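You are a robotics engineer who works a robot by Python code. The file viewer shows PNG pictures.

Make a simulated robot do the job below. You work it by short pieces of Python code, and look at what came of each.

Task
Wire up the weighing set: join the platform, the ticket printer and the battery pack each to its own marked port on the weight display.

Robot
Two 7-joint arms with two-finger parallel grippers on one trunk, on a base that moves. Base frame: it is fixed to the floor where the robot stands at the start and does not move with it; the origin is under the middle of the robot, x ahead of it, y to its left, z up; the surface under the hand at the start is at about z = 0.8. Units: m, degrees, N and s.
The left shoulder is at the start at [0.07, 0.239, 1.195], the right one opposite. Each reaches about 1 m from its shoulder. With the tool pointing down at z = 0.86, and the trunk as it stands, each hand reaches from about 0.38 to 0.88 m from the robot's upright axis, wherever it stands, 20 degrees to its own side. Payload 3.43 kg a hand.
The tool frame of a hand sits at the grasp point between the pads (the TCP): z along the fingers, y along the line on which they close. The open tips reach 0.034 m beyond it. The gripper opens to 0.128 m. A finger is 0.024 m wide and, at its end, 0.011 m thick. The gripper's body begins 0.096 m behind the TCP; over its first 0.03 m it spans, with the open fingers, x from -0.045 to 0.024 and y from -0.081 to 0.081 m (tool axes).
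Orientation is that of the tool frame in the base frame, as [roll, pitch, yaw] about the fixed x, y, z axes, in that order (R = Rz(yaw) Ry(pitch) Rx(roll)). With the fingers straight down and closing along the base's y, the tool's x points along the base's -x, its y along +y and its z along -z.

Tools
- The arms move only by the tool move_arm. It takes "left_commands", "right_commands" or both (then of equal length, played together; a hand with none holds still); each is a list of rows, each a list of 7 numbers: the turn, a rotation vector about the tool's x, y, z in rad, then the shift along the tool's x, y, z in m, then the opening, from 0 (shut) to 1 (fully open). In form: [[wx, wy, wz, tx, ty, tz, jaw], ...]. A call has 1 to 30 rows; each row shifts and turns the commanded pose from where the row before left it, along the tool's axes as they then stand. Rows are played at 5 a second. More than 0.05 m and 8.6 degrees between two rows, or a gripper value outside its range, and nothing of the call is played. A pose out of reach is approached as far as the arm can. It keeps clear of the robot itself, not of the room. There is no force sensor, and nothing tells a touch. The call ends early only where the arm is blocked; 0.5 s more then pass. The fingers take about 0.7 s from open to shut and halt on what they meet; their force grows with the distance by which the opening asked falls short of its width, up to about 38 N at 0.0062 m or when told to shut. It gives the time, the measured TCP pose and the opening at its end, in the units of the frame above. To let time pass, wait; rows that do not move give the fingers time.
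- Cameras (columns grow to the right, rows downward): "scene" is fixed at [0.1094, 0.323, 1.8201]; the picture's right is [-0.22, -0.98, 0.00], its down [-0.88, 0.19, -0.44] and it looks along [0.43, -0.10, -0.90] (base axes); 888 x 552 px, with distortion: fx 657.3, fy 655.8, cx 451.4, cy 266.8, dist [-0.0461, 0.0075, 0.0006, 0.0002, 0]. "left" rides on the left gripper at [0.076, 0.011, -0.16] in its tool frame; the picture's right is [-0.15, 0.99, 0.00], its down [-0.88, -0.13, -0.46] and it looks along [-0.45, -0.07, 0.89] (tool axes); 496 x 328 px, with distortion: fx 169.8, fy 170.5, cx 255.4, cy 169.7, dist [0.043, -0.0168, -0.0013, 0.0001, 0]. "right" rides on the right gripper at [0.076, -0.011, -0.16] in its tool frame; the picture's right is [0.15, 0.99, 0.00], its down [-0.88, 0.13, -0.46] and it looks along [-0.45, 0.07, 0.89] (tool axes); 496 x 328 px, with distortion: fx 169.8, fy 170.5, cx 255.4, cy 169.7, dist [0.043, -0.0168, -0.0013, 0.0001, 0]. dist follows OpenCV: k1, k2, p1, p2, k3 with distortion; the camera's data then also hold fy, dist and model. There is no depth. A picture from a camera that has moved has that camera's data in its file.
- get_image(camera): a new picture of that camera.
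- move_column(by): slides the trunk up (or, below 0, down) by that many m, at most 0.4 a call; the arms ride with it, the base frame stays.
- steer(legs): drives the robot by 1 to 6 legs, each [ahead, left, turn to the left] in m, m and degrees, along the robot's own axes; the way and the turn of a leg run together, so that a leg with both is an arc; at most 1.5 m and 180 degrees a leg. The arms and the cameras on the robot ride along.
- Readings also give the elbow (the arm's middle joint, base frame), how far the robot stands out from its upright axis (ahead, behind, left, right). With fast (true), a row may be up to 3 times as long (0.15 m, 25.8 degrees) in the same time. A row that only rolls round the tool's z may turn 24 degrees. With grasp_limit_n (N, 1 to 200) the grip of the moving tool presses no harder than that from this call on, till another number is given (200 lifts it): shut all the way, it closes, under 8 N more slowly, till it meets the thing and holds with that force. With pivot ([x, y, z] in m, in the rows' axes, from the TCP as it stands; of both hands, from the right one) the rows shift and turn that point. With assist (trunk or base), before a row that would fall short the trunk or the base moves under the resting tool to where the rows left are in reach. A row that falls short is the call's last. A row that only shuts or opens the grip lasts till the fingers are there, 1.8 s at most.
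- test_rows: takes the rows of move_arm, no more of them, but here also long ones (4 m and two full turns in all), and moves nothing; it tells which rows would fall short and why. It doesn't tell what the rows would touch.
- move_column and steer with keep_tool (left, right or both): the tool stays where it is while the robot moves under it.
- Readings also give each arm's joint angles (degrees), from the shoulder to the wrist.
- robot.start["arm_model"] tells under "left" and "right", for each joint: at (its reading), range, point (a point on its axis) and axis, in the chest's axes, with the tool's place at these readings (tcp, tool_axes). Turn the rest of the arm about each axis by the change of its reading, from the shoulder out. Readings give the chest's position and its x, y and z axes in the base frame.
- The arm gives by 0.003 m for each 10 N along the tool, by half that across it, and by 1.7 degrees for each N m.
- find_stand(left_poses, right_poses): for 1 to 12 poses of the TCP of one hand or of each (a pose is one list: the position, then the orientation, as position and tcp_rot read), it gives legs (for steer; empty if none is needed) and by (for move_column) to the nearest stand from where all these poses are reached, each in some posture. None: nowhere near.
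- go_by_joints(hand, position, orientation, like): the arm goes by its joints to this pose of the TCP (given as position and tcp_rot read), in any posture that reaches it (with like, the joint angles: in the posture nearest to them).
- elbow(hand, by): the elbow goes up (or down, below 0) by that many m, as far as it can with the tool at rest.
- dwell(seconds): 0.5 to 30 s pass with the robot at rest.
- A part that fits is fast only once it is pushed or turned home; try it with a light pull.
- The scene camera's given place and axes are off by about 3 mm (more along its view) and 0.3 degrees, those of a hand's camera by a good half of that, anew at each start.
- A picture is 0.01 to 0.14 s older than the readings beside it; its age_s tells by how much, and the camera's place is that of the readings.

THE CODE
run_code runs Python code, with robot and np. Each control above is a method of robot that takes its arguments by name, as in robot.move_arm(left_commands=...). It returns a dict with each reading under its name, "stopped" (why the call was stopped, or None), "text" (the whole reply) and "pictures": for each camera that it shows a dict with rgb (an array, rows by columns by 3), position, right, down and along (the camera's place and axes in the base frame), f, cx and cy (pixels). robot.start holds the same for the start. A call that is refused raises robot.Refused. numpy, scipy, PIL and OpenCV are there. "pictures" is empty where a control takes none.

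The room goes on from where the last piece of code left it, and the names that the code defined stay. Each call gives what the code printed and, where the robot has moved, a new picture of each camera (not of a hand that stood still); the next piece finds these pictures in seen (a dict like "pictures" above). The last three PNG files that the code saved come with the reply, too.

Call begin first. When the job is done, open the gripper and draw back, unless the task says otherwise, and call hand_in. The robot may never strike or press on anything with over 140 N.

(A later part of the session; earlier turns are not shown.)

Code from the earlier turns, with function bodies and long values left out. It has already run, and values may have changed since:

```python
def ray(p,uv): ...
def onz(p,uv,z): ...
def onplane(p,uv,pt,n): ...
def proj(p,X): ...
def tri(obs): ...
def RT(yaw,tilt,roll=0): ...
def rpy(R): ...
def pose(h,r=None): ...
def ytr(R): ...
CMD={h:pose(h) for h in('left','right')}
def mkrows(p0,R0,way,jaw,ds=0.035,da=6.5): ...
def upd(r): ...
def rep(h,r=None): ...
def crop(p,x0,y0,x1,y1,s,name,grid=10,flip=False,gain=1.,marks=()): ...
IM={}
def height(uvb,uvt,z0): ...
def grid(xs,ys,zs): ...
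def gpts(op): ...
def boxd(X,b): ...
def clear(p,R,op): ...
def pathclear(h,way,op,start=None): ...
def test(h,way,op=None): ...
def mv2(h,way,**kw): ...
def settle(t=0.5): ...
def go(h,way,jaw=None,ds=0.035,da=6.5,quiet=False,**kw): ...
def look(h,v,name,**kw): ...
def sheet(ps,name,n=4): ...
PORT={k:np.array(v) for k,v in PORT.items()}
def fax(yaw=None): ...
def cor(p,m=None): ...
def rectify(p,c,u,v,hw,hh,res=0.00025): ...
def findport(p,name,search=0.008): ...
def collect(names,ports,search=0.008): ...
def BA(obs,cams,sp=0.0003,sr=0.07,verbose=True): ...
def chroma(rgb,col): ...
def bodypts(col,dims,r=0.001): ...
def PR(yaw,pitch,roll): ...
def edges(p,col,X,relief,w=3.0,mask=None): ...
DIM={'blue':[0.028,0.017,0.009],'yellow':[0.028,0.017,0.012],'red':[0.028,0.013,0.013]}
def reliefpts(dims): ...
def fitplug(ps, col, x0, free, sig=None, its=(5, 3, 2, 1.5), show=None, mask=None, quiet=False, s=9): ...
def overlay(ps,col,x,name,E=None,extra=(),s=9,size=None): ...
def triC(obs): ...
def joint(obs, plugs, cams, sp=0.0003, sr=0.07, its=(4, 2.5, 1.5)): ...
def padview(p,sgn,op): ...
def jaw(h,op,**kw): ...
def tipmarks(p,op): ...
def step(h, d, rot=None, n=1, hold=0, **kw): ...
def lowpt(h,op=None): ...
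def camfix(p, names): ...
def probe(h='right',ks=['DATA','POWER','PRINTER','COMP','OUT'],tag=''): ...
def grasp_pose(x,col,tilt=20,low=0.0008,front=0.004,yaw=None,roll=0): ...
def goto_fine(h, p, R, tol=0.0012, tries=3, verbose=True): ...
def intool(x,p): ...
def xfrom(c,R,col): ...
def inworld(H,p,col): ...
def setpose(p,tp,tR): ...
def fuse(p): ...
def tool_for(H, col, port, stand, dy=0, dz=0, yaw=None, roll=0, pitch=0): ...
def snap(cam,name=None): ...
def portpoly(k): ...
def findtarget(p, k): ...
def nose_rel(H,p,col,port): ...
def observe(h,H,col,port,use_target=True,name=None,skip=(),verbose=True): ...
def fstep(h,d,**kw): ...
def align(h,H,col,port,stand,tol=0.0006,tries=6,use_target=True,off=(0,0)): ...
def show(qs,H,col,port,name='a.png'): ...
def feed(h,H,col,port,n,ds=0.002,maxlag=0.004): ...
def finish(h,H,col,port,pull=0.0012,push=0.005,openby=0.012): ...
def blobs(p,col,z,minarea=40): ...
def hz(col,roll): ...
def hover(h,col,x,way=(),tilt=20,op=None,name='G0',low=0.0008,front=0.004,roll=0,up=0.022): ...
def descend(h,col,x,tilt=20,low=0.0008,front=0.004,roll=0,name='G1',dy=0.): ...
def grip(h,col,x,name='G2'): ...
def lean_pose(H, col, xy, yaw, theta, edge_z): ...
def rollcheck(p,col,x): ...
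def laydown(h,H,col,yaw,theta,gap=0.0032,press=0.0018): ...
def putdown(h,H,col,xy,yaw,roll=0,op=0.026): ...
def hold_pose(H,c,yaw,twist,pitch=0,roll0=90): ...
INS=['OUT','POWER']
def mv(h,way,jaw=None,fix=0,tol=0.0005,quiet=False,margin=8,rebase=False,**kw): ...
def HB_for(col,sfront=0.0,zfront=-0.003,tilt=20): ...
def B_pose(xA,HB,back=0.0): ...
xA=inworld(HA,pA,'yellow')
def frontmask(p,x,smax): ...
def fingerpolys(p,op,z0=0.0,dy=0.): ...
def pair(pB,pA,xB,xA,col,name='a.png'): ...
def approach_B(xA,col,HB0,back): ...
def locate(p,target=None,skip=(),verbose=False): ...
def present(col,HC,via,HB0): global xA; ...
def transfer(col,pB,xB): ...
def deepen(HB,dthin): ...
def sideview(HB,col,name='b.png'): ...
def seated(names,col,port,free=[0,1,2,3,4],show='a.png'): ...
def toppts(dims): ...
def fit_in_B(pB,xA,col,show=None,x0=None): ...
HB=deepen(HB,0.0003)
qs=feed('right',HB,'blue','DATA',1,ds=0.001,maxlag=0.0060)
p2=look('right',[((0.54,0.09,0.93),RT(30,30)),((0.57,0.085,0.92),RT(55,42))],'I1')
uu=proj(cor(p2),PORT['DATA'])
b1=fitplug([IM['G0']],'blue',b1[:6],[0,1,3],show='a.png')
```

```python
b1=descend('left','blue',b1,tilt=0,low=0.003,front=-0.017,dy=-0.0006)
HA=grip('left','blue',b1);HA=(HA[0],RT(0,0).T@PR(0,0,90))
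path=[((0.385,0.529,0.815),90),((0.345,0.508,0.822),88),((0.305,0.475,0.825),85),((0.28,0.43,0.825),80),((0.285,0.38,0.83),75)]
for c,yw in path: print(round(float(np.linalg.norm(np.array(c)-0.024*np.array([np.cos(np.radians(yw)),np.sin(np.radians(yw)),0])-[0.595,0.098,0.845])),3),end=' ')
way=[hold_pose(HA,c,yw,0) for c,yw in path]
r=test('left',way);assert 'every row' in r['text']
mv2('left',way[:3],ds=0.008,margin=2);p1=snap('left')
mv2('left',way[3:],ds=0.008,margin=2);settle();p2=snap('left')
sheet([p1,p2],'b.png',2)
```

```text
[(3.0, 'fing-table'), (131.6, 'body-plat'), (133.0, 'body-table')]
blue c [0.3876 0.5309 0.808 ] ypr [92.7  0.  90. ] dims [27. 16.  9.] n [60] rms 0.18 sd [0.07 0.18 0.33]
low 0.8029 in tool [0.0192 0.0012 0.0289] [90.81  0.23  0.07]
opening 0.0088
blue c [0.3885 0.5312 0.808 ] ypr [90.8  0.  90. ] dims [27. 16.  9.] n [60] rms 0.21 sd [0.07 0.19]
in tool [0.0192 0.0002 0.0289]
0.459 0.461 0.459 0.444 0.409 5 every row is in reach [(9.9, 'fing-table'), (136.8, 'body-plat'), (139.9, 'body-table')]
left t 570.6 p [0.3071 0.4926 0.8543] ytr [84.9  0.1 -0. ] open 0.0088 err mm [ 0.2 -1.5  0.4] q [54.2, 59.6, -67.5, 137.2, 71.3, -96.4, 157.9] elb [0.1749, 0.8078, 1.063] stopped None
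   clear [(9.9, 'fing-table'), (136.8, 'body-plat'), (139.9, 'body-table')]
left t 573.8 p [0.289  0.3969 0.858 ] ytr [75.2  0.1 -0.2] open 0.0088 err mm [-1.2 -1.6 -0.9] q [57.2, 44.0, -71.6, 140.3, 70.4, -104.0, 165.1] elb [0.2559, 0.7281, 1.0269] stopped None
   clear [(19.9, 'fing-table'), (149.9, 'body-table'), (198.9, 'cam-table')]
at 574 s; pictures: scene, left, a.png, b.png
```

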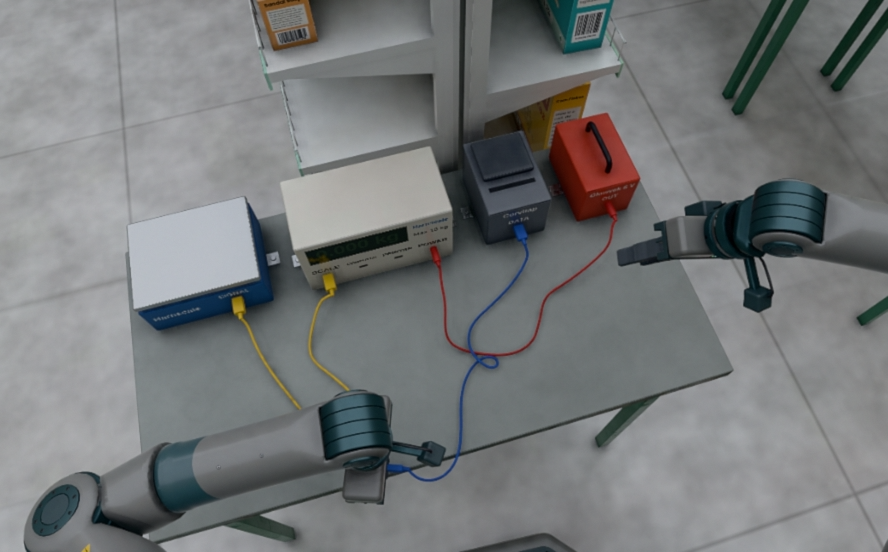

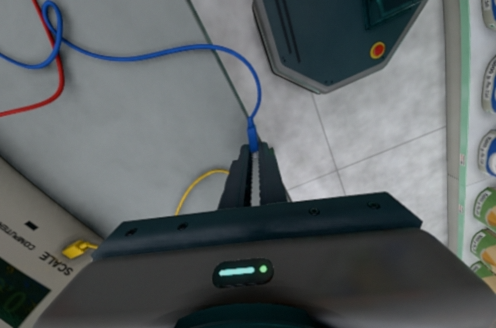

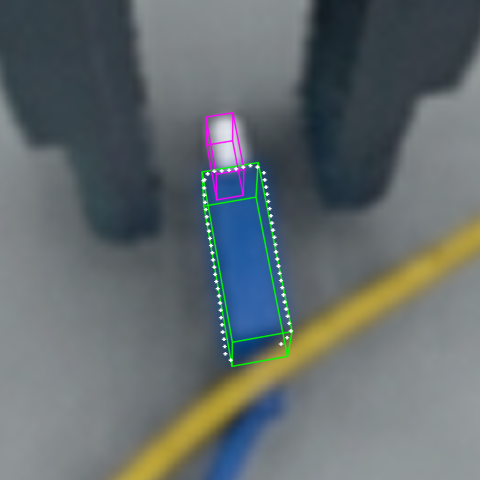

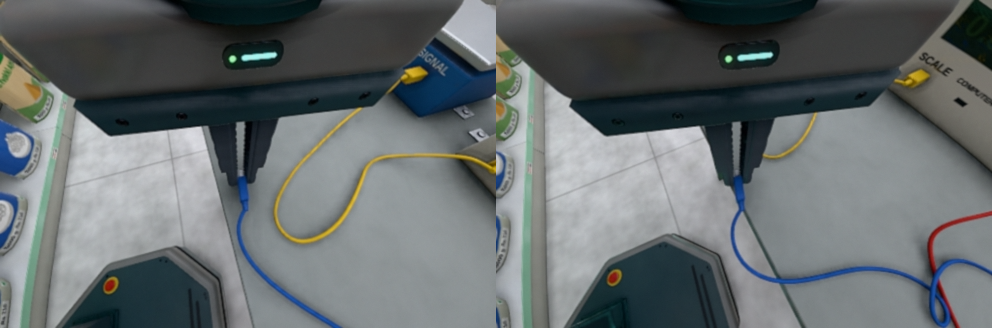

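```python
HB0=HB_for('blue',0.0005,-0.0025)
via=[hold_pose(HA,(0.34,0.37,0.89),55,-5),hold_pose(HA,(0.42,0.35,0.90),25,-25)]
pB,xB=present('blue',np.array([0.48,0.32,0.895]),via,HB0)
```

```text
3 every row is in reach [(46.2, 'fing-table'), (64.9, 'body-disp'), (87.7, 'body-plat')]
left t 579.3 p [0.5001 0.3401 0.9133] ytr [  0.2   0.  -45. ] open 0.0088 err mm [ 0.9 -0.2 -2.3] q [56.9, 45.2, -58.9, 101.7, 99.3, -66.6, 44.6] elb [0.2508, 0.7347, 1.0356] stopped None
3 every row is in reach [(66.2, 'fing-table'), (107.8, 'body-table'), (136.8, 'fing-disp')]
right t 585.6 p [0.4393 0.2679 0.9428] ytr [-0.2  19.84 44.95] open 0.0295 err mm [-1.7  1.  -0.3] q [74.2, 32.0, -87.9, 125.2, 46.8, -52.0, 110.5] elb [0.3383, -0.2298, 1.0961] stopped None
B fit: n 20 last 0.01 0.0 shift in B tool mm [0.8 1.7 0.2]
B fit: n 23 last 0.01 -0.0 shift in B tool mm [-0.1  2.1 -0.2]
plug in B [-0.0122  0.0025  0.0512] goal [-0.0124  0.0018  0.0515]
at 587 s; pictures: scene, right, left, a.png
```

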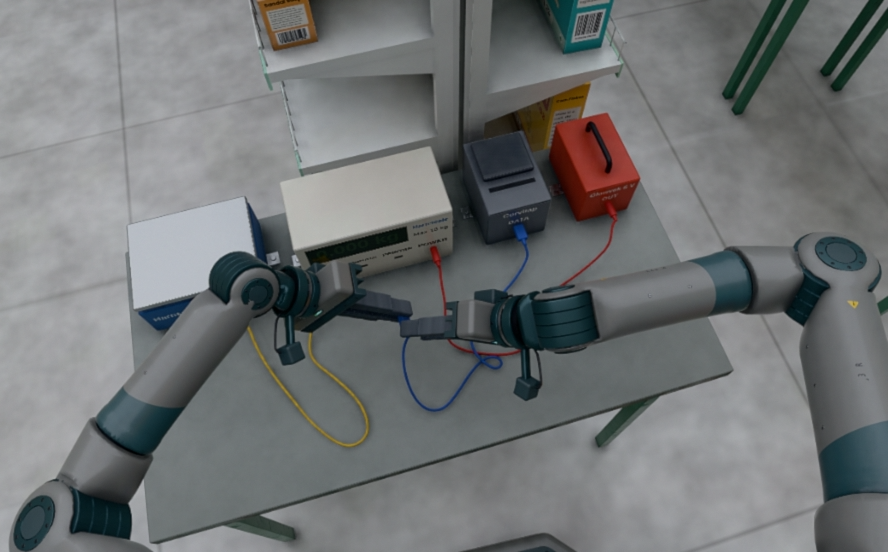

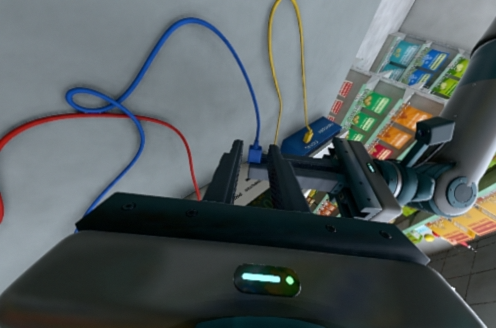

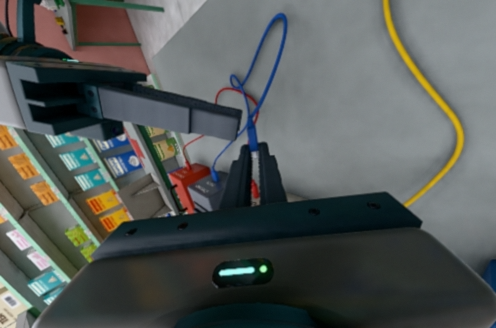

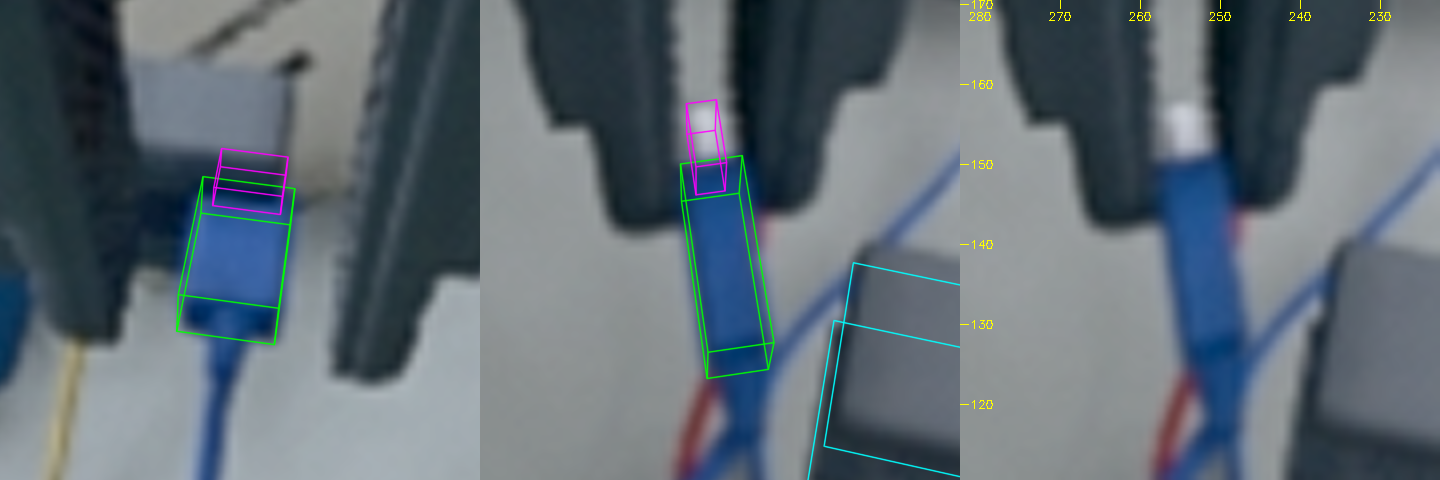

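```python
pB,xB=approach_B(xA,'blue',HB0,0.008)
pB,xB=approach_B(xA,'blue',HB0,0.0)
for i in range(3):
    e=intool(xB,pB)[0]-HB0[0];print(e)
    if abs(e[1])<0.0009 and np.abs(e).max()<0.0018: HB=transfer('blue',pB,xB);break
    pB,xB=approach_B(xA,'blue',HB0,0.0)
```

```text
B fit: n 23 last -0.0 0.0 shift in B tool mm [-0.1  2.1 -0.1]
B fit: n 23 last -0.0 -0.0 shift in B tool mm [ 0.1  2.  -0. ]
plug in B [-0.013   0.0025  0.0396] goal [-0.0124  0.0018  0.0395]
B fit: n 23 last 0.02 0.0 shift in B tool mm [ 0.1  2.  -0. ]
B fit: n 24 last 0.03 0.0 shift in B tool mm [0.6 2.1 0.2]
plug in B [-0.0115  0.0013  0.0317] goal [-0.0124  0.0018  0.0315]
[ 0.0009 -0.0005  0.0002]
rel ypr [0.2 0.2 0.1]
B closes 0.0159
at 593 s; pictures: scene, right, left, a.png, b.png
```

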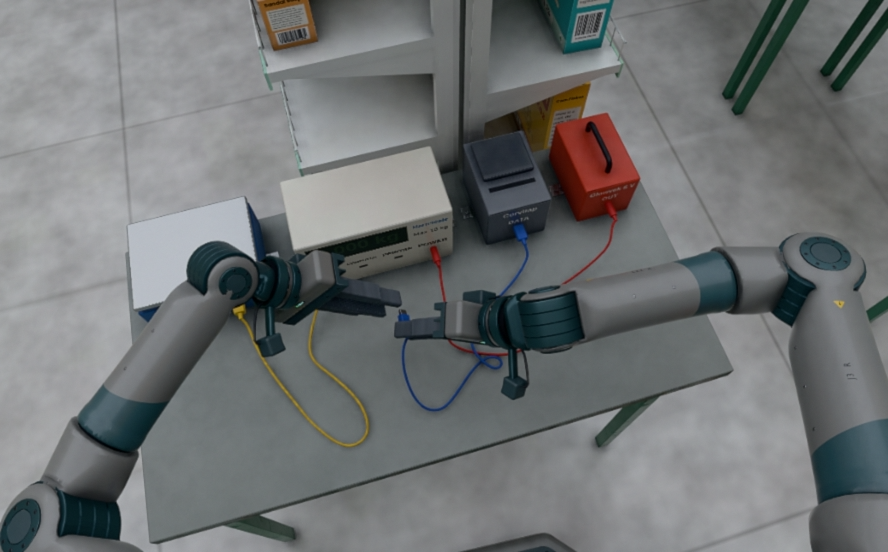

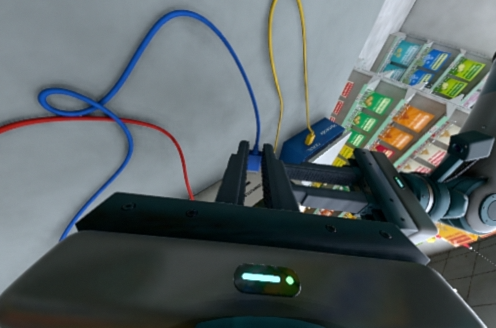

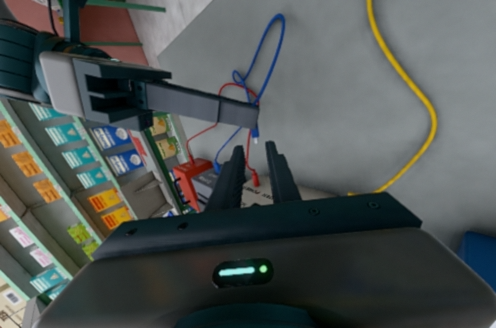

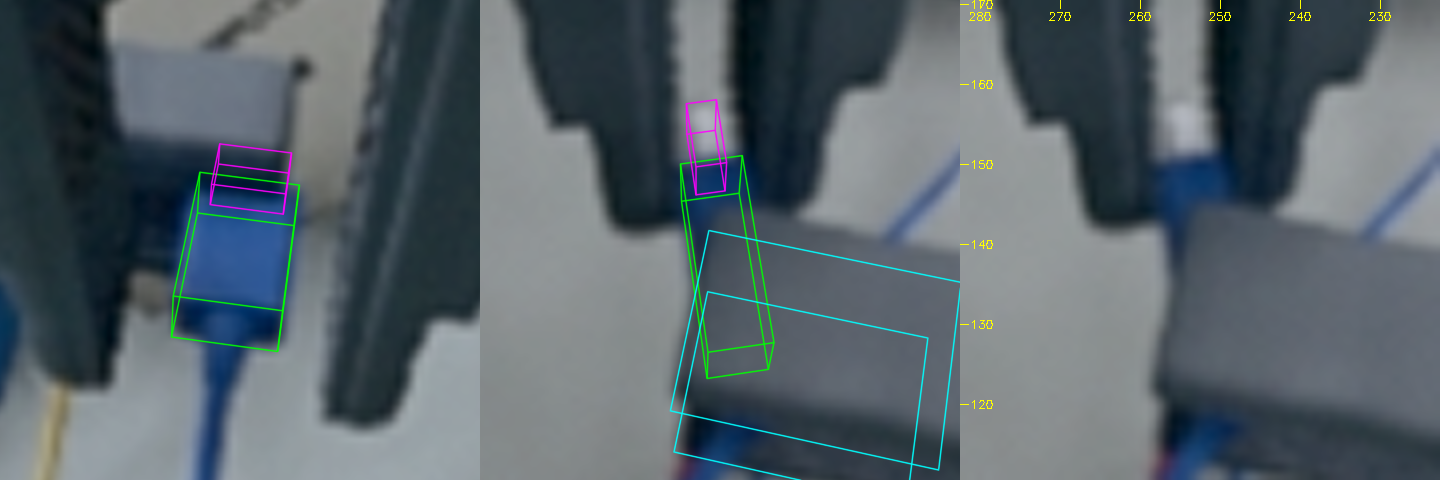

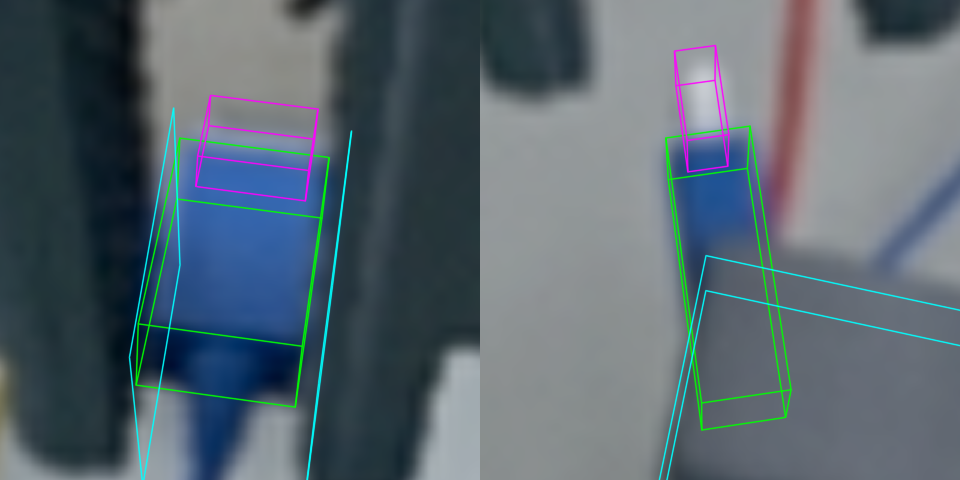

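```python
HB=(HB[0]-HB[1][:,0]*0.0003,HB[1]);HB=deepen(HB,0.0003)
mv2('left',[((0.47,0.48,0.99),RT(0,5,-30)),((0.45,0.64,1.02),RT(0,15))])
t,R=tool_for(HB,'blue','PRINTER',0.016)
way=[hold_pose(HB,(0.53,0.31,0.88),2,15,roll0=0),(t,R)]
r=test('right',way);assert 'every row' in r['text']
mv2('right',way,ds=0.015);settle()
d,x,q0=observe('right',HB,'blue','PRINTER')
d,x,q1=align('right',HB,'blue','PRINTER',0.010,off=(0.0009,-0.0005),tol=0.0006)
d,x,q1=observe('right',HB,'blue','PRINTER');observe('right',HB,'blue','PRINTER',False)
show([q0,q1],HB,'blue','PRINTER')
```

```text
left t 595.3 p [0.4481 0.6398 1.0202] ytr [-0.1 15.1 -0. ] open 0.026 err mm [-1.9 -0.2  0.2] q [71.9, 71.4, -58.8, 118.5, 80.7, -94.2, 43.7] elb [0.1307, 0.8453, 1.1628] stopped None
   clear [(66.6, 'body-disp'), (86.9, 'body-plat'), (96.2, 'fing-disp')]
2 every row is in reach [(34.9, 'fing-table'), (38.5, 'fing-disp'), (58.4, 'body-disp')]
right t 597.7 p [0.5582 0.3066 0.8718] ytr [ 4.13 20.2   0.09] open 0.0159 err mm [-0.5  2.3  0.9] q [86.9, 3.8, -102.5, 86.0, 67.0, -74.0, 84.1] elb [0.4023, -0.0227, 1.1713] stopped None
   clear [(34.9, 'fing-table'), (38.5, 'fing-disp'), (58.4, 'body-disp')]
  locate [('PRINTER', [-0.03, -0.03])] shift [-0.33 -1.18 -0.57] [-0.01  0.01 -0.02]
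nose (in,left,up) mm [-15.56   0.6    0.11] plug ypr [ 4.04 -0.09  0.04] hand-cmd [0.4 0.6 0. ] open 0.0159
nose (in,left,up) mm [-15.57   0.59   0.1 ] plug ypr [ 4.04 -0.09  0.04] hand-cmd [0.4 0.6 0. ] open 0.0159
nose (in,left,up) mm [-9.26  1.34 -0.69] plug ypr [3.99 0.01 0.01] hand-cmd [ 1.2  1.2 -0.2] open 0.0159
  locate [('PRINTER', [-0.02, 0.04])] shift [ 0.91 -0.28  1.09] [-0.   -0.02 -0.01]
nose (in,left,up) mm [-9.27  1.34 -0.69] plug ypr [3.99 0.01 0.01] hand-cmd [ 1.2  1.2 -0.2] open 0.0159
  locate [] shift [0. 0. 0.] [0. 0. 0.]
nose (in,left,up) mm [-10.16   1.69  -1.8 ] plug ypr [4.   0.03 0.01] hand-cmd [ 0.3  1.5 -1.3] open 0.0159
at 599 s; pictures: scene, right, left, a.png
```

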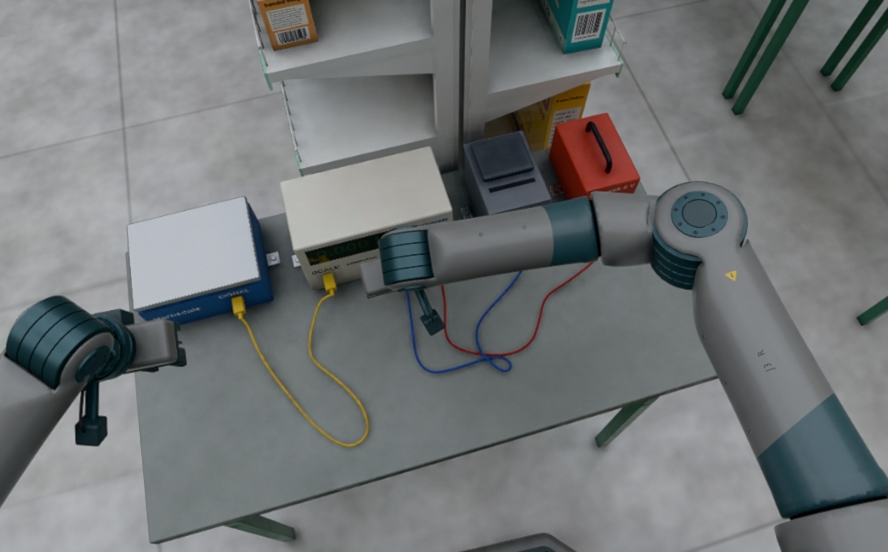

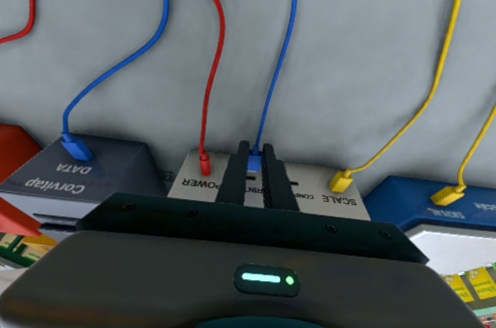

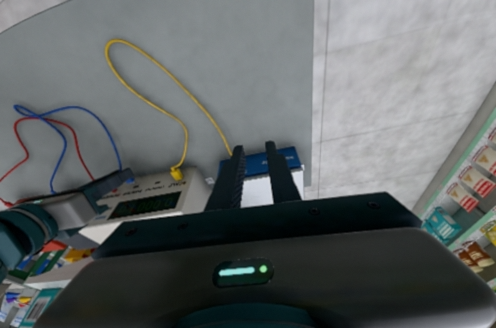

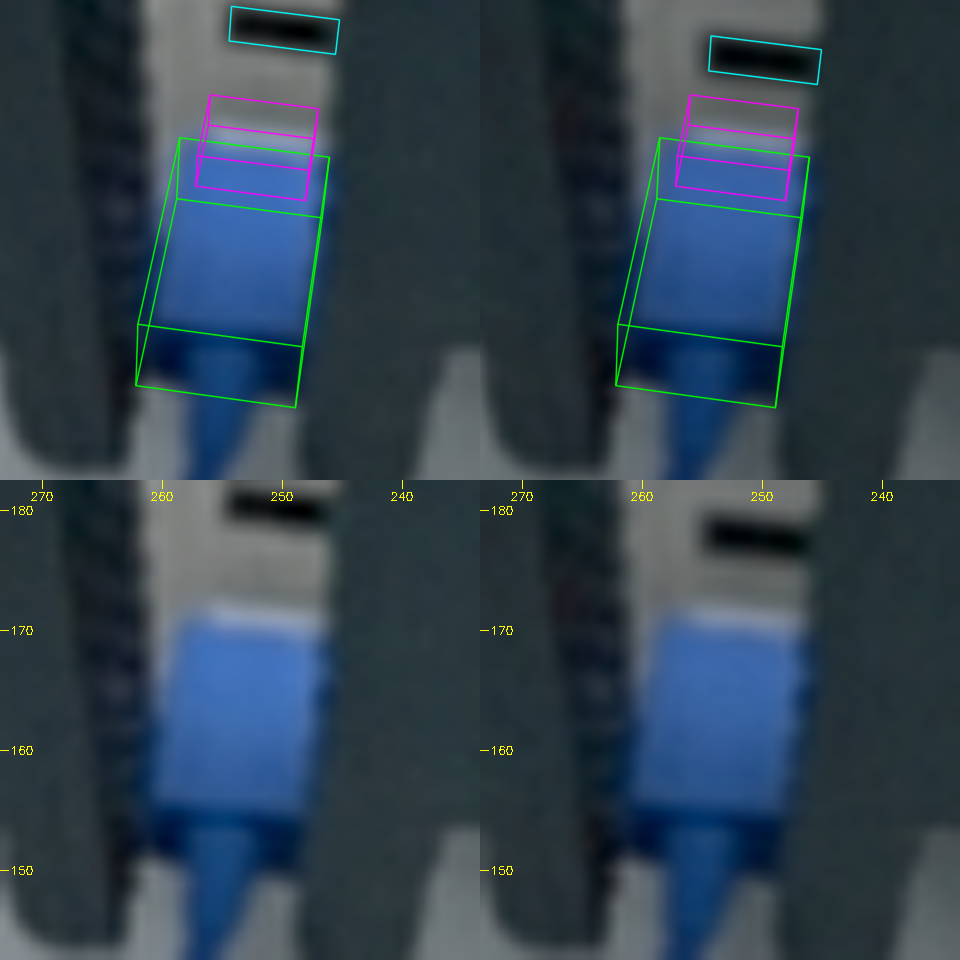

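```python
d,x,q=align('right',HB,'blue','PRINTER',0.0065,tol=0.0004,use_target=True,off=(0.0009,-0.0005))
d,x,q=observe('right',HB,'blue','PRINTER',True)
d2,x2,q2=observe('right',HB,'blue','PRINTER',False)
show([q,q2],HB,'blue','PRINTER')
```

```text
nose (in,left,up) mm [-9.27  1.34 -0.7 ] plug ypr [3.99 0.01 0.01] hand-cmd [ 1.2  1.2 -0.2] open 0.0159
nose (in,left,up) mm [-6.99  1.69 -0.05] plug ypr [ 4.05 -0.09  0.01] hand-cmd [0.6 1.8 0.2] open 0.0159
nose (in,left,up) mm [-7.51  1.05 -0.08] plug ypr [ 4.   -0.11  0.03] hand-cmd [-0.4  1.8  0.5] open 0.0159
nose (in,left,up) mm [-6.75  0.92 -0.29] plug ypr [ 4.02 -0.04 -0.01] hand-cmd [-0.6  1.8  0.6] open 0.0159
  locate [('PRINTER', [0.01, 0.03])] shift [0.46 0.26 0.59] [ 0.   -0.01  0.  ]
nose (in,left,up) mm [-6.75  0.95 -0.29] plug ypr [ 4.02 -0.04 -0.01] hand-cmd [-0.6  1.8  0.6] open 0.0159
  locate [] shift [0. 0. 0.] [0. 0. 0.]
nose (in,left,up) mm [-7.24  0.72 -0.89] plug ypr [ 4.02 -0.03 -0.01] hand-cmd [-1.1  1.6  0. ] open 0.0159
at 601 s; pictures: scene, right, a.png
```

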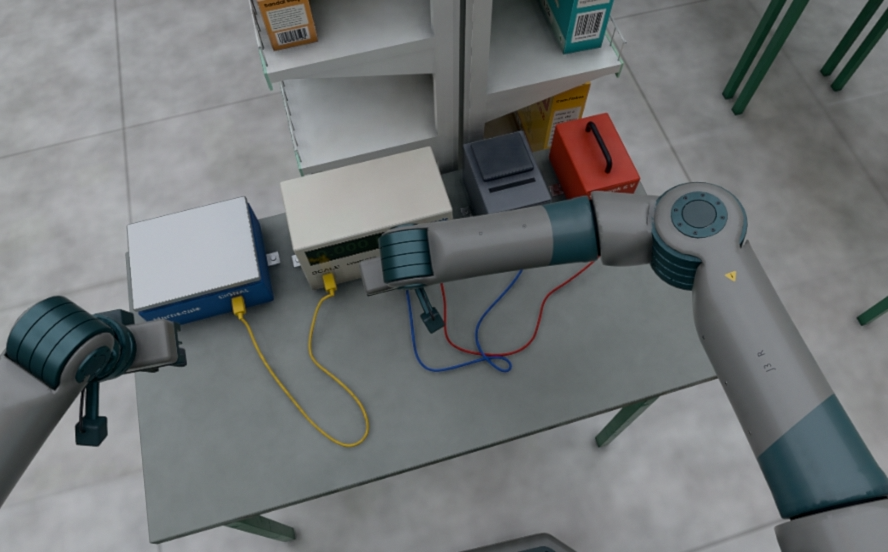

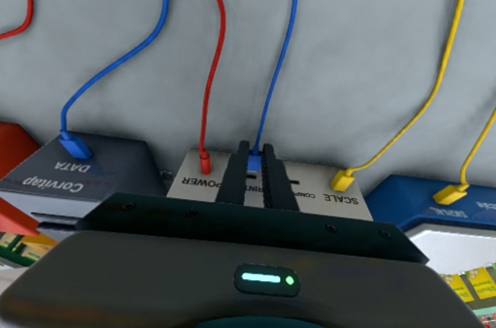

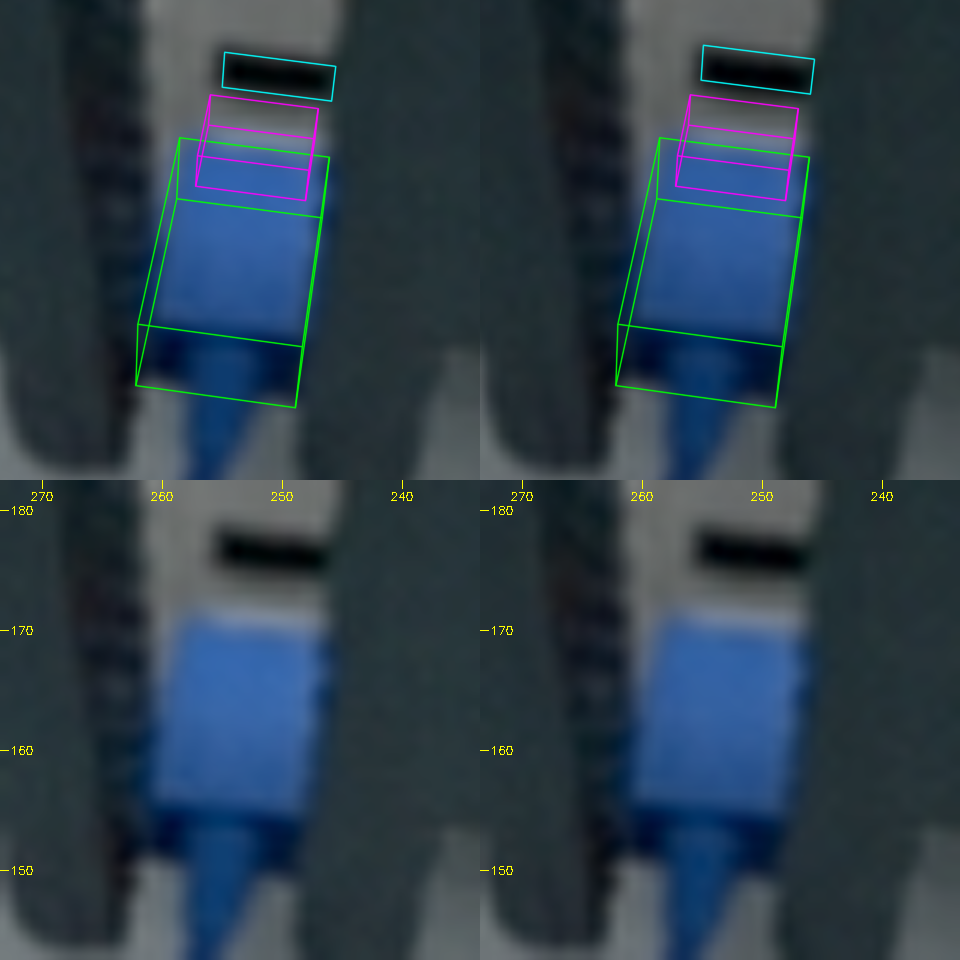

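```python
qs=feed('right',HB,'blue','PRINTER',6,maxlag=0.003)
show(qs[-3:],HB,'blue','PRINTER')
```

```text
nose (in,left,up) mm [-4.25  0.16 -1.05] plug ypr [ 3.94 -0.07  0.05] hand-cmd [-0.1  1.1 -0.1] open 0.0159
nose (in,left,up) mm [-1.68  0.92 -1.42] plug ypr [ 3.96 -0.1   0.09] hand-cmd [ 0.4  1.8 -0.5] open 0.0159
nose (in,left,up) mm [-0.55  0.18 -1.08] plug ypr [ 4.01 -0.07  0.09] hand-cmd [-0.4  1.  -0.2] open 0.0159
nose (in,left,up) mm [ 0.61  0.26 -0.35] plug ypr [ 4.03 -0.13  0.06] hand-cmd [-1.3  1.1  0.5] open 0.0159
nose (in,left,up) mm [ 2.3   0.11 -0.64] plug ypr [ 4.13 -0.11  0.01] hand-cmd [-1.6  0.9  0.2] open 0.0159
nose (in,left,up) mm [ 3.69  0.42 -0.8 ] plug ypr [ 4.05  0.06 -0.01] hand-cmd [-2.1  1.3  0.2] open 0.0159
at 605 s; pictures: scene, right, a.png
```

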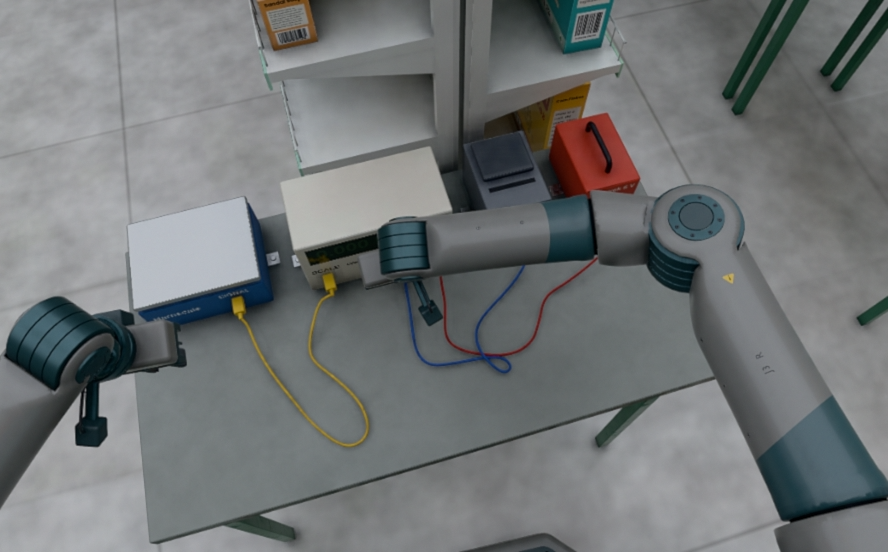

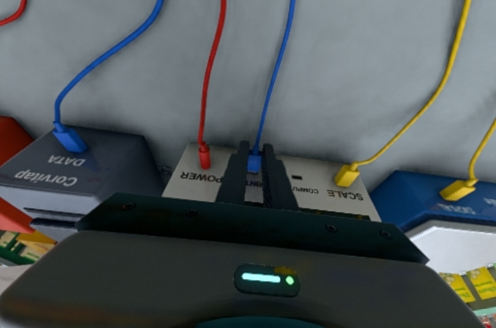

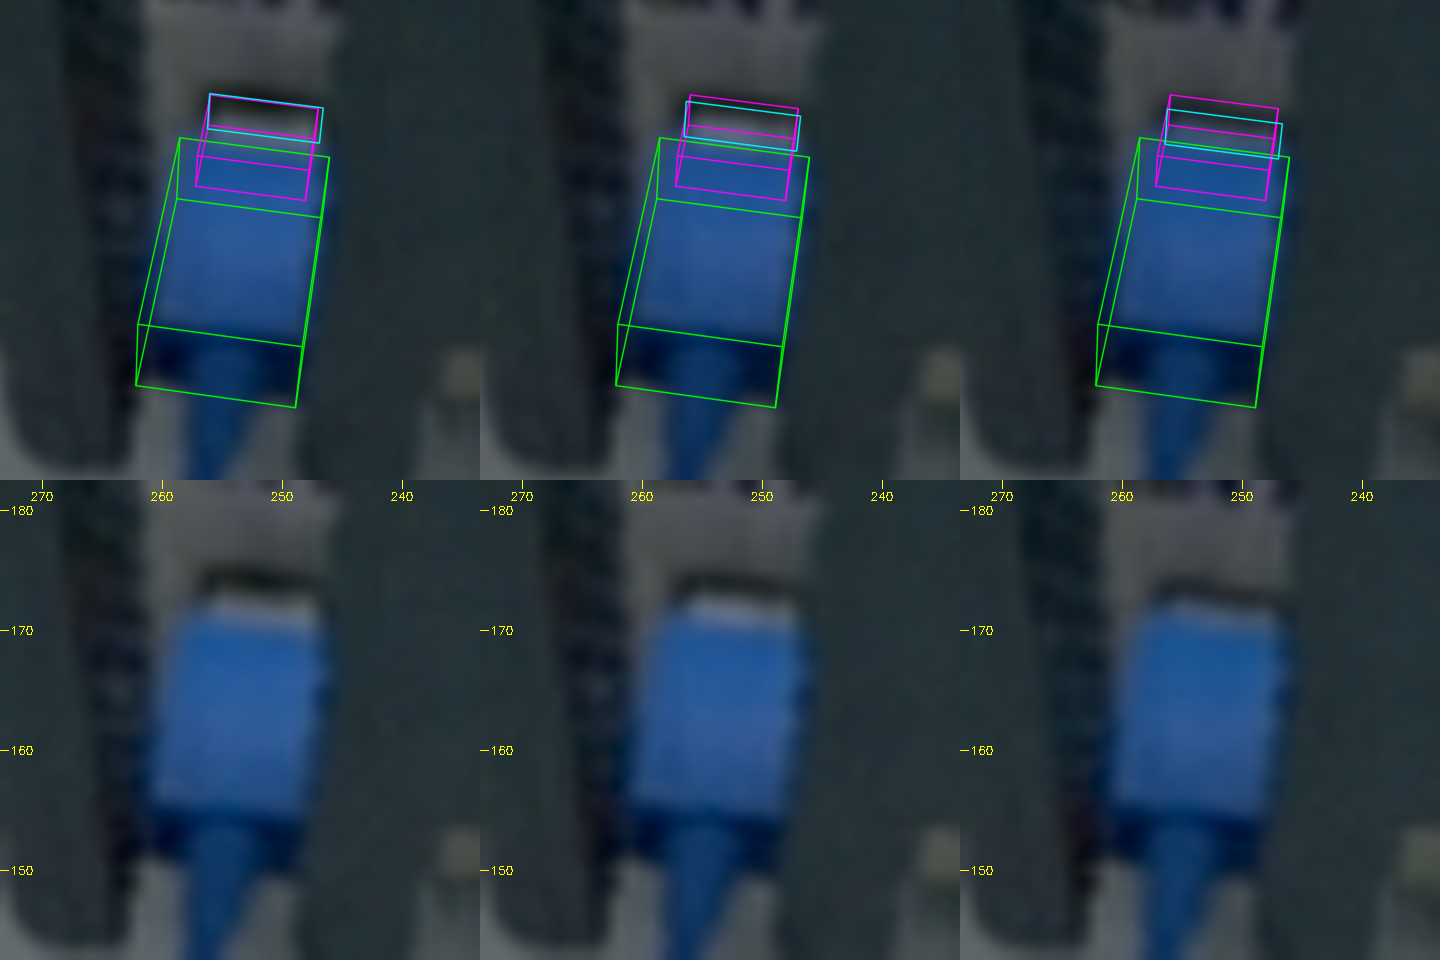

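```python
qs=feed('right',HB,'blue','PRINTER',5,maxlag=0.006)
show(qs[-3:],HB,'blue','PRINTER')
```

```text
nose (in,left,up) mm [ 4.89  0.55 -1.08] plug ypr [4.06 0.29 0.07] hand-cmd [-2.8  1.3  0.1] open 0.0159
nose (in,left,up) mm [ 5.95  0.87 -1.33] plug ypr [4.21 0.46 0.11] hand-cmd [-3.7  1.5 -0. ] open 0.0159
nose (in,left,up) mm [ 8.17  0.55 -0.71] plug ypr [4.22 0.37 0.13] hand-cmd [-3.5  1.2  0.5] open 0.0159
nose (in,left,up) mm [ 8.72  0.27 -0.07] plug ypr [4.22 0.23 0.06] hand-cmd [-5.   0.9  1.1] open 0.0159
nose (in,left,up) mm [ 9.15  0.44 -0.58] plug ypr [4.09 0.47 0.11] hand-cmd [-6.5  1.2  0.7] open 0.0159
lagging
at 609 s; pictures: scene, right, a.png
```

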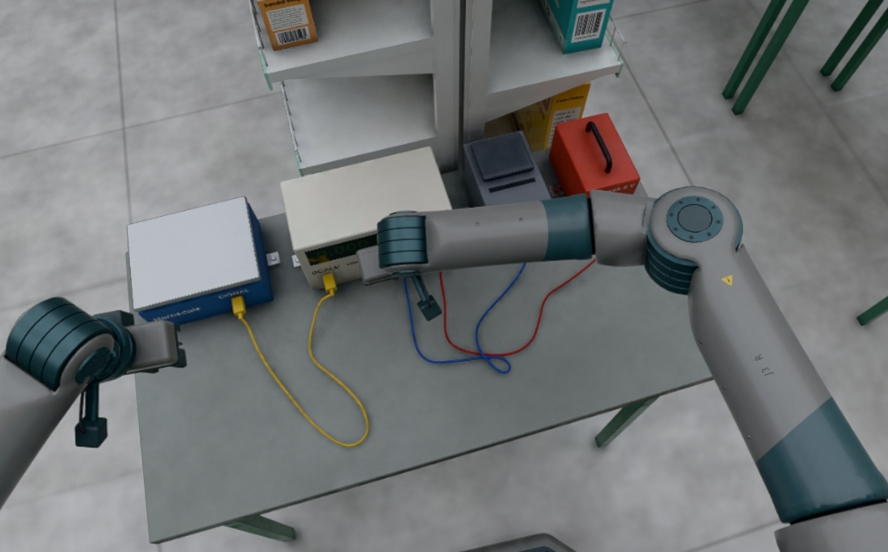

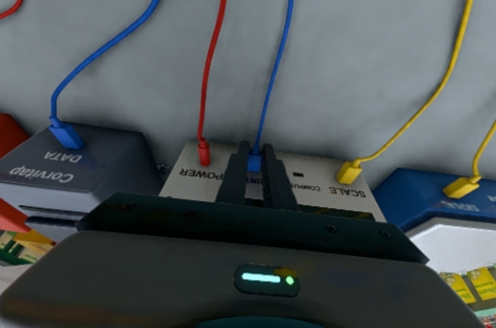

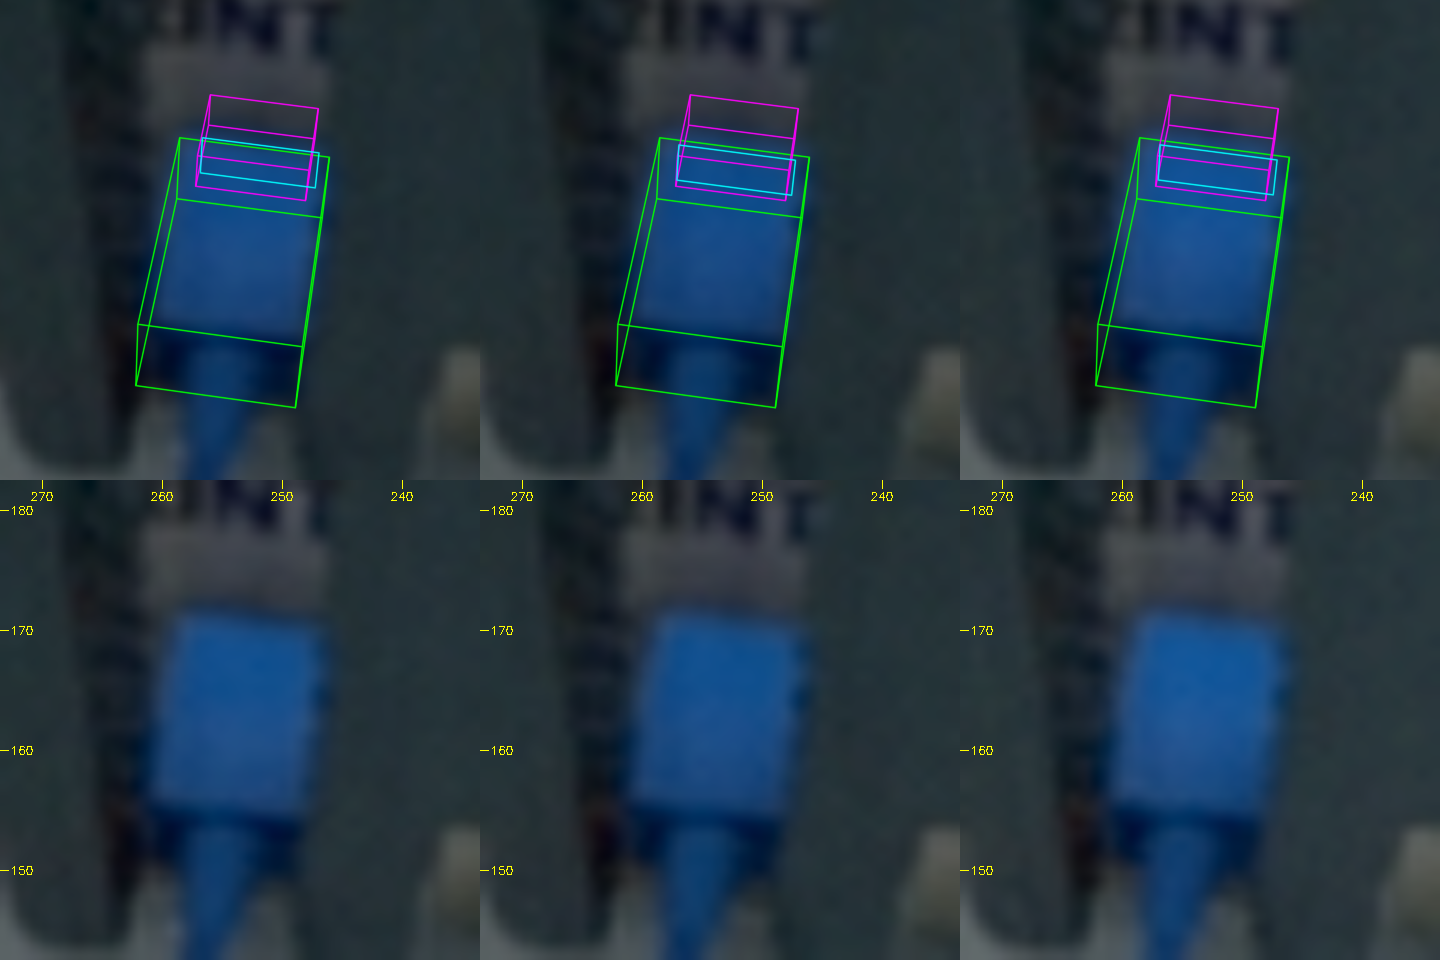

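```python
qs=feed('right',HB,'blue','PRINTER',1,ds=0.001,maxlag=0.009)
finish('right',HB,'blue','PRINTER',push=0.0065)
INS.append('PRINTER')
p=snap('right','I0')
crop(p,220,135,290,200,12,'a.png',flip=True,gain=1.4)
```

```text
nose (in,left,up) mm [ 9.51  0.49 -0.8 ] plug ypr [3.99 0.67 0.05] hand-cmd [-7.   1.4  0.7] open 0.0159
nose (in,left,up) mm [ 9.51  0.51 -0.79] plug ypr [3.99 0.67 0.05] hand-cmd [-7.   1.4  0.7] open 0.0159
relaxed
nose (in,left,up) mm [ 9.39  0.49 -0.69] plug ypr [ 3.85 -0.01 -0.02] hand-cmd [-0.9  1.5  0.3] open 0.0159
pulled
nose (in,left,up) mm [ 9.29  0.43 -0.5 ] plug ypr [ 3.98 -0.23  0.12] hand-cmd [0.6 1.3 0.3] open 0.0159
pushed
nose (in,left,up) mm [ 9.17  0.45 -0.55] plug ypr [4.03 0.54 0.13] hand-cmd [-6.9  1.3  0.8] open 0.0159
relaxed
nose (in,left,up) mm [ 8.93  0.43 -0.37] plug ypr [4.06 0.11 0.09] hand-cmd [-1.8  1.2  0.7] open 0.0159
at 615 s; pictures: scene, right, a.png
```

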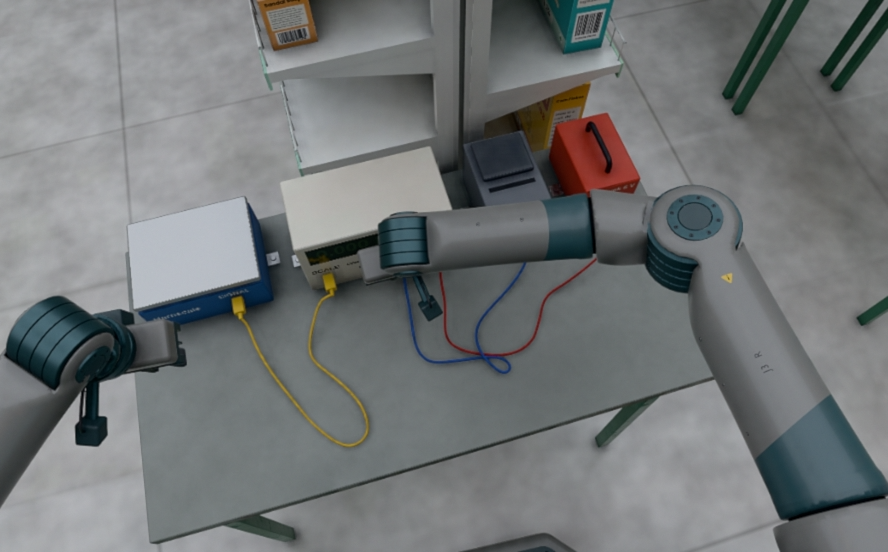

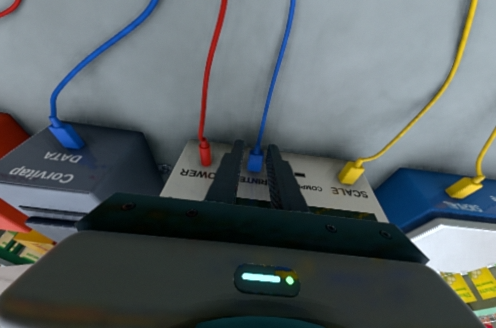

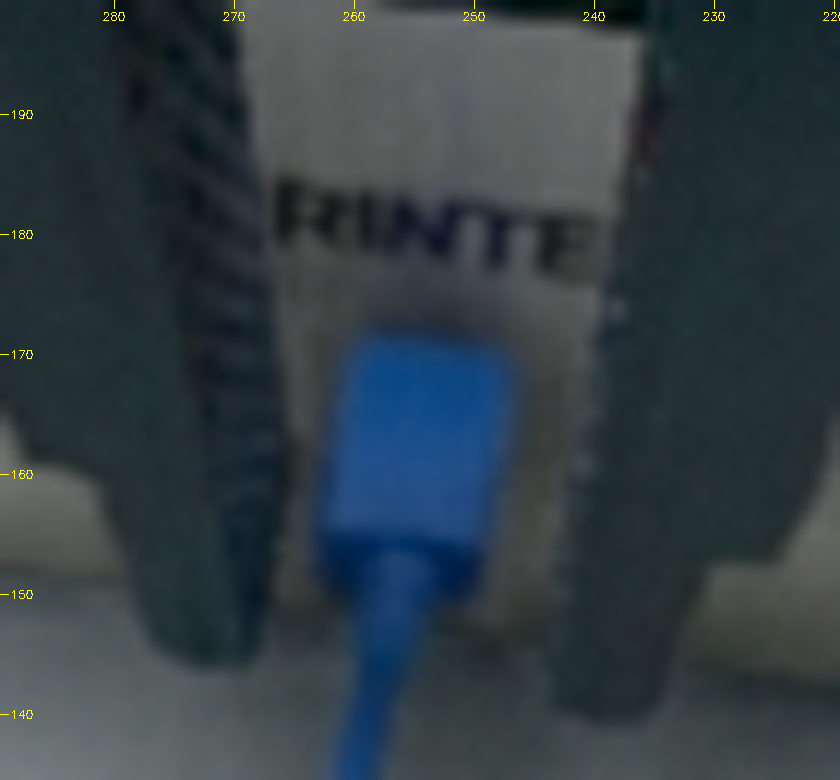

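```python
fstep('right',[-0.004,0,0.018],n=2);fstep('right',[-0.025,0,0.03],n=2)
print(CMD['right'][0])
look('right',[((0.53,0.30,0.93),RT(30,30)),((0.555,0.295,0.92),RT(52,42))],'I1')
x=seated(['I0','I1'],'blue','PRINTER')
p=IM['I1'];uu=np.round(proj(cor(locate(p,None)),PORT['PRINTER'])).astype(int);print(uu)
crop(p,uu[0]-50,uu[1]-40,uu[0]+50,uu[1]+35,9,'b.png',flip=True,gain=1.4)
```

```text
[0.5565 0.3034 0.918 ]
right t 619.3 p [0.5546 0.2955 0.9191] ytr [51.8 42.2  0. ] open 0.0279 err mm [-0.4  0.5 -0.9] q [87.5, 21.1, -102.5, 103.6, 53.7, -44.0, 47.6] elb [0.3819, -0.1515, 1.173] stopped None
blue c [0.6052 0.3097 0.845 ] ypr [4.4 0.3 0. ] dims [27. 16.  9.] n [57, 51] rms 0.18 sd [0.23 0.1  0.19 0.42 0.73]
PRINTER body front (in,left,up) mm [-0.3   0.05 -0.39] yaw 0.3 pitch 0.3
[227 125]
at 619 s; pictures: scene, right, a.png, b.png
```

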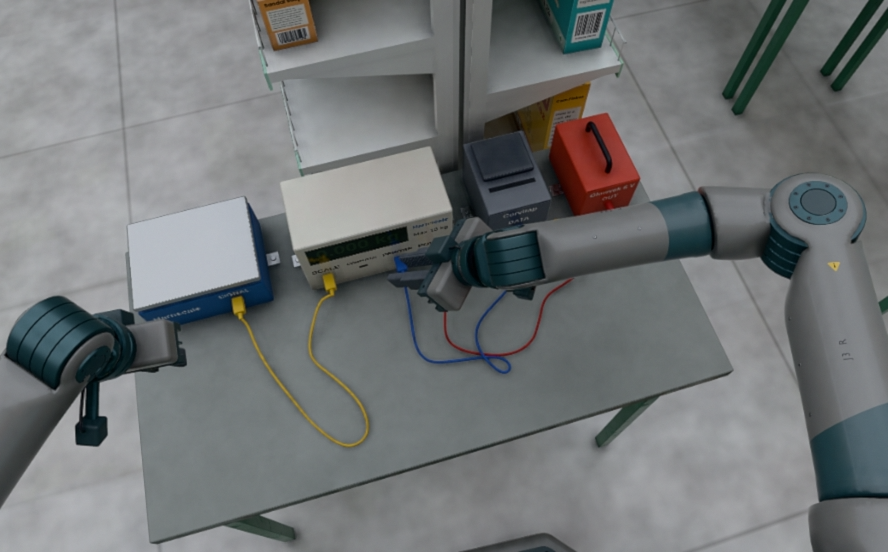

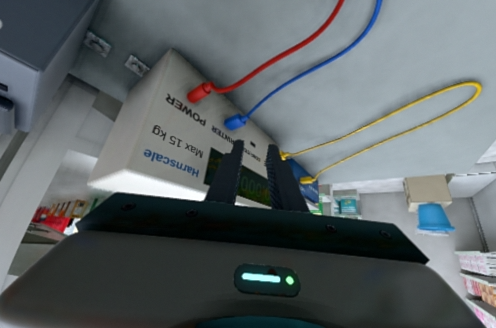

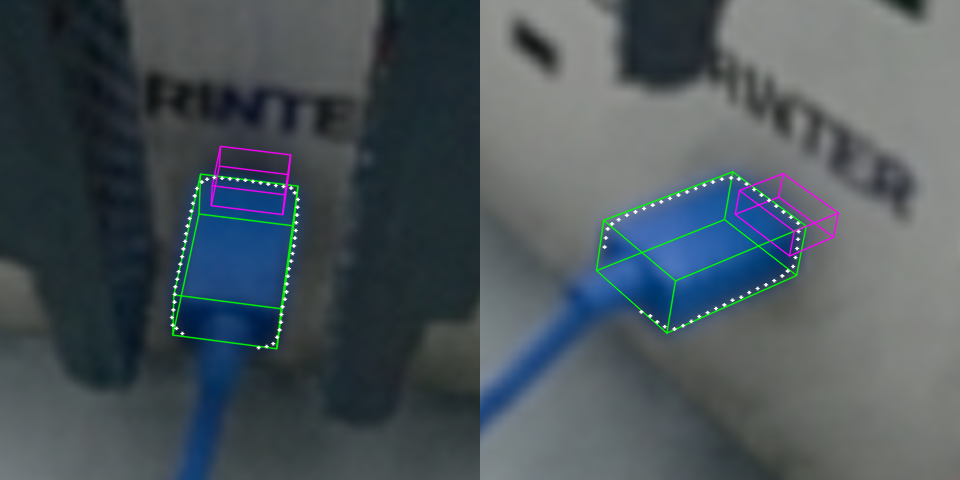

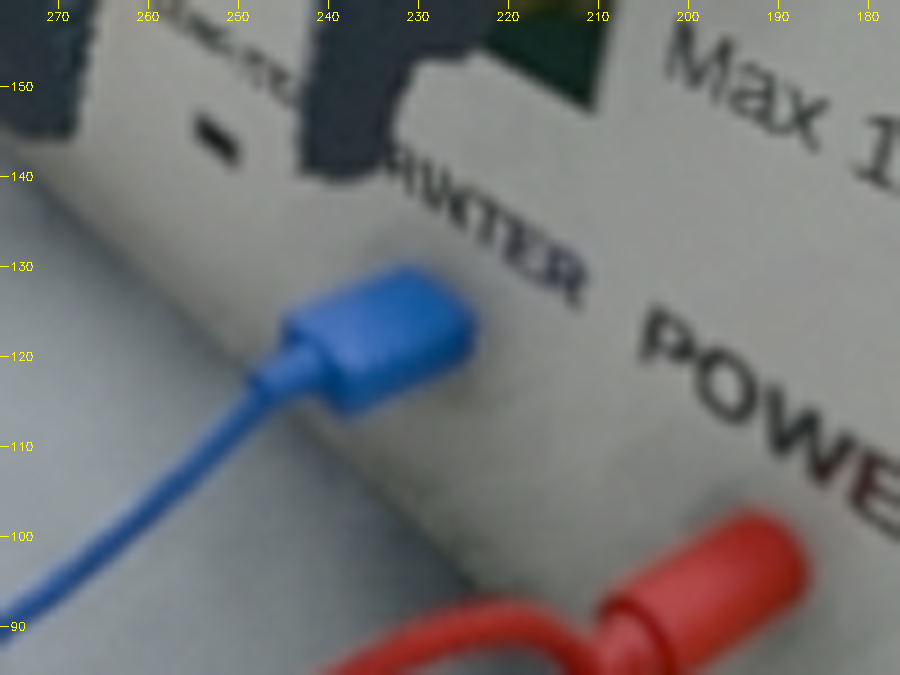

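```python
look('right',[((0.50,0.28,0.96),RT(30,35)),((0.47,0.25,0.97),RT(4,35))],'J0')
jaw('right',0.128);settle()
p=snap('right','J1')
crop(p,0,40,496,240,3,'a.png',flip=True,gain=1.3)
```

```text
right t 622.0 p [0.4691 0.2524 0.9697] ytr [ 4.16 34.9   0.08] open 0.0279 err mm [-0.9  2.4 -0.3] q [92.5, 12.5, -97.7, 119.7, 54.4, -91.3, 105.1] elb [0.3956, -0.0881, 1.2082] stopped None
at 624 s; pictures: scene, right, a.png
```

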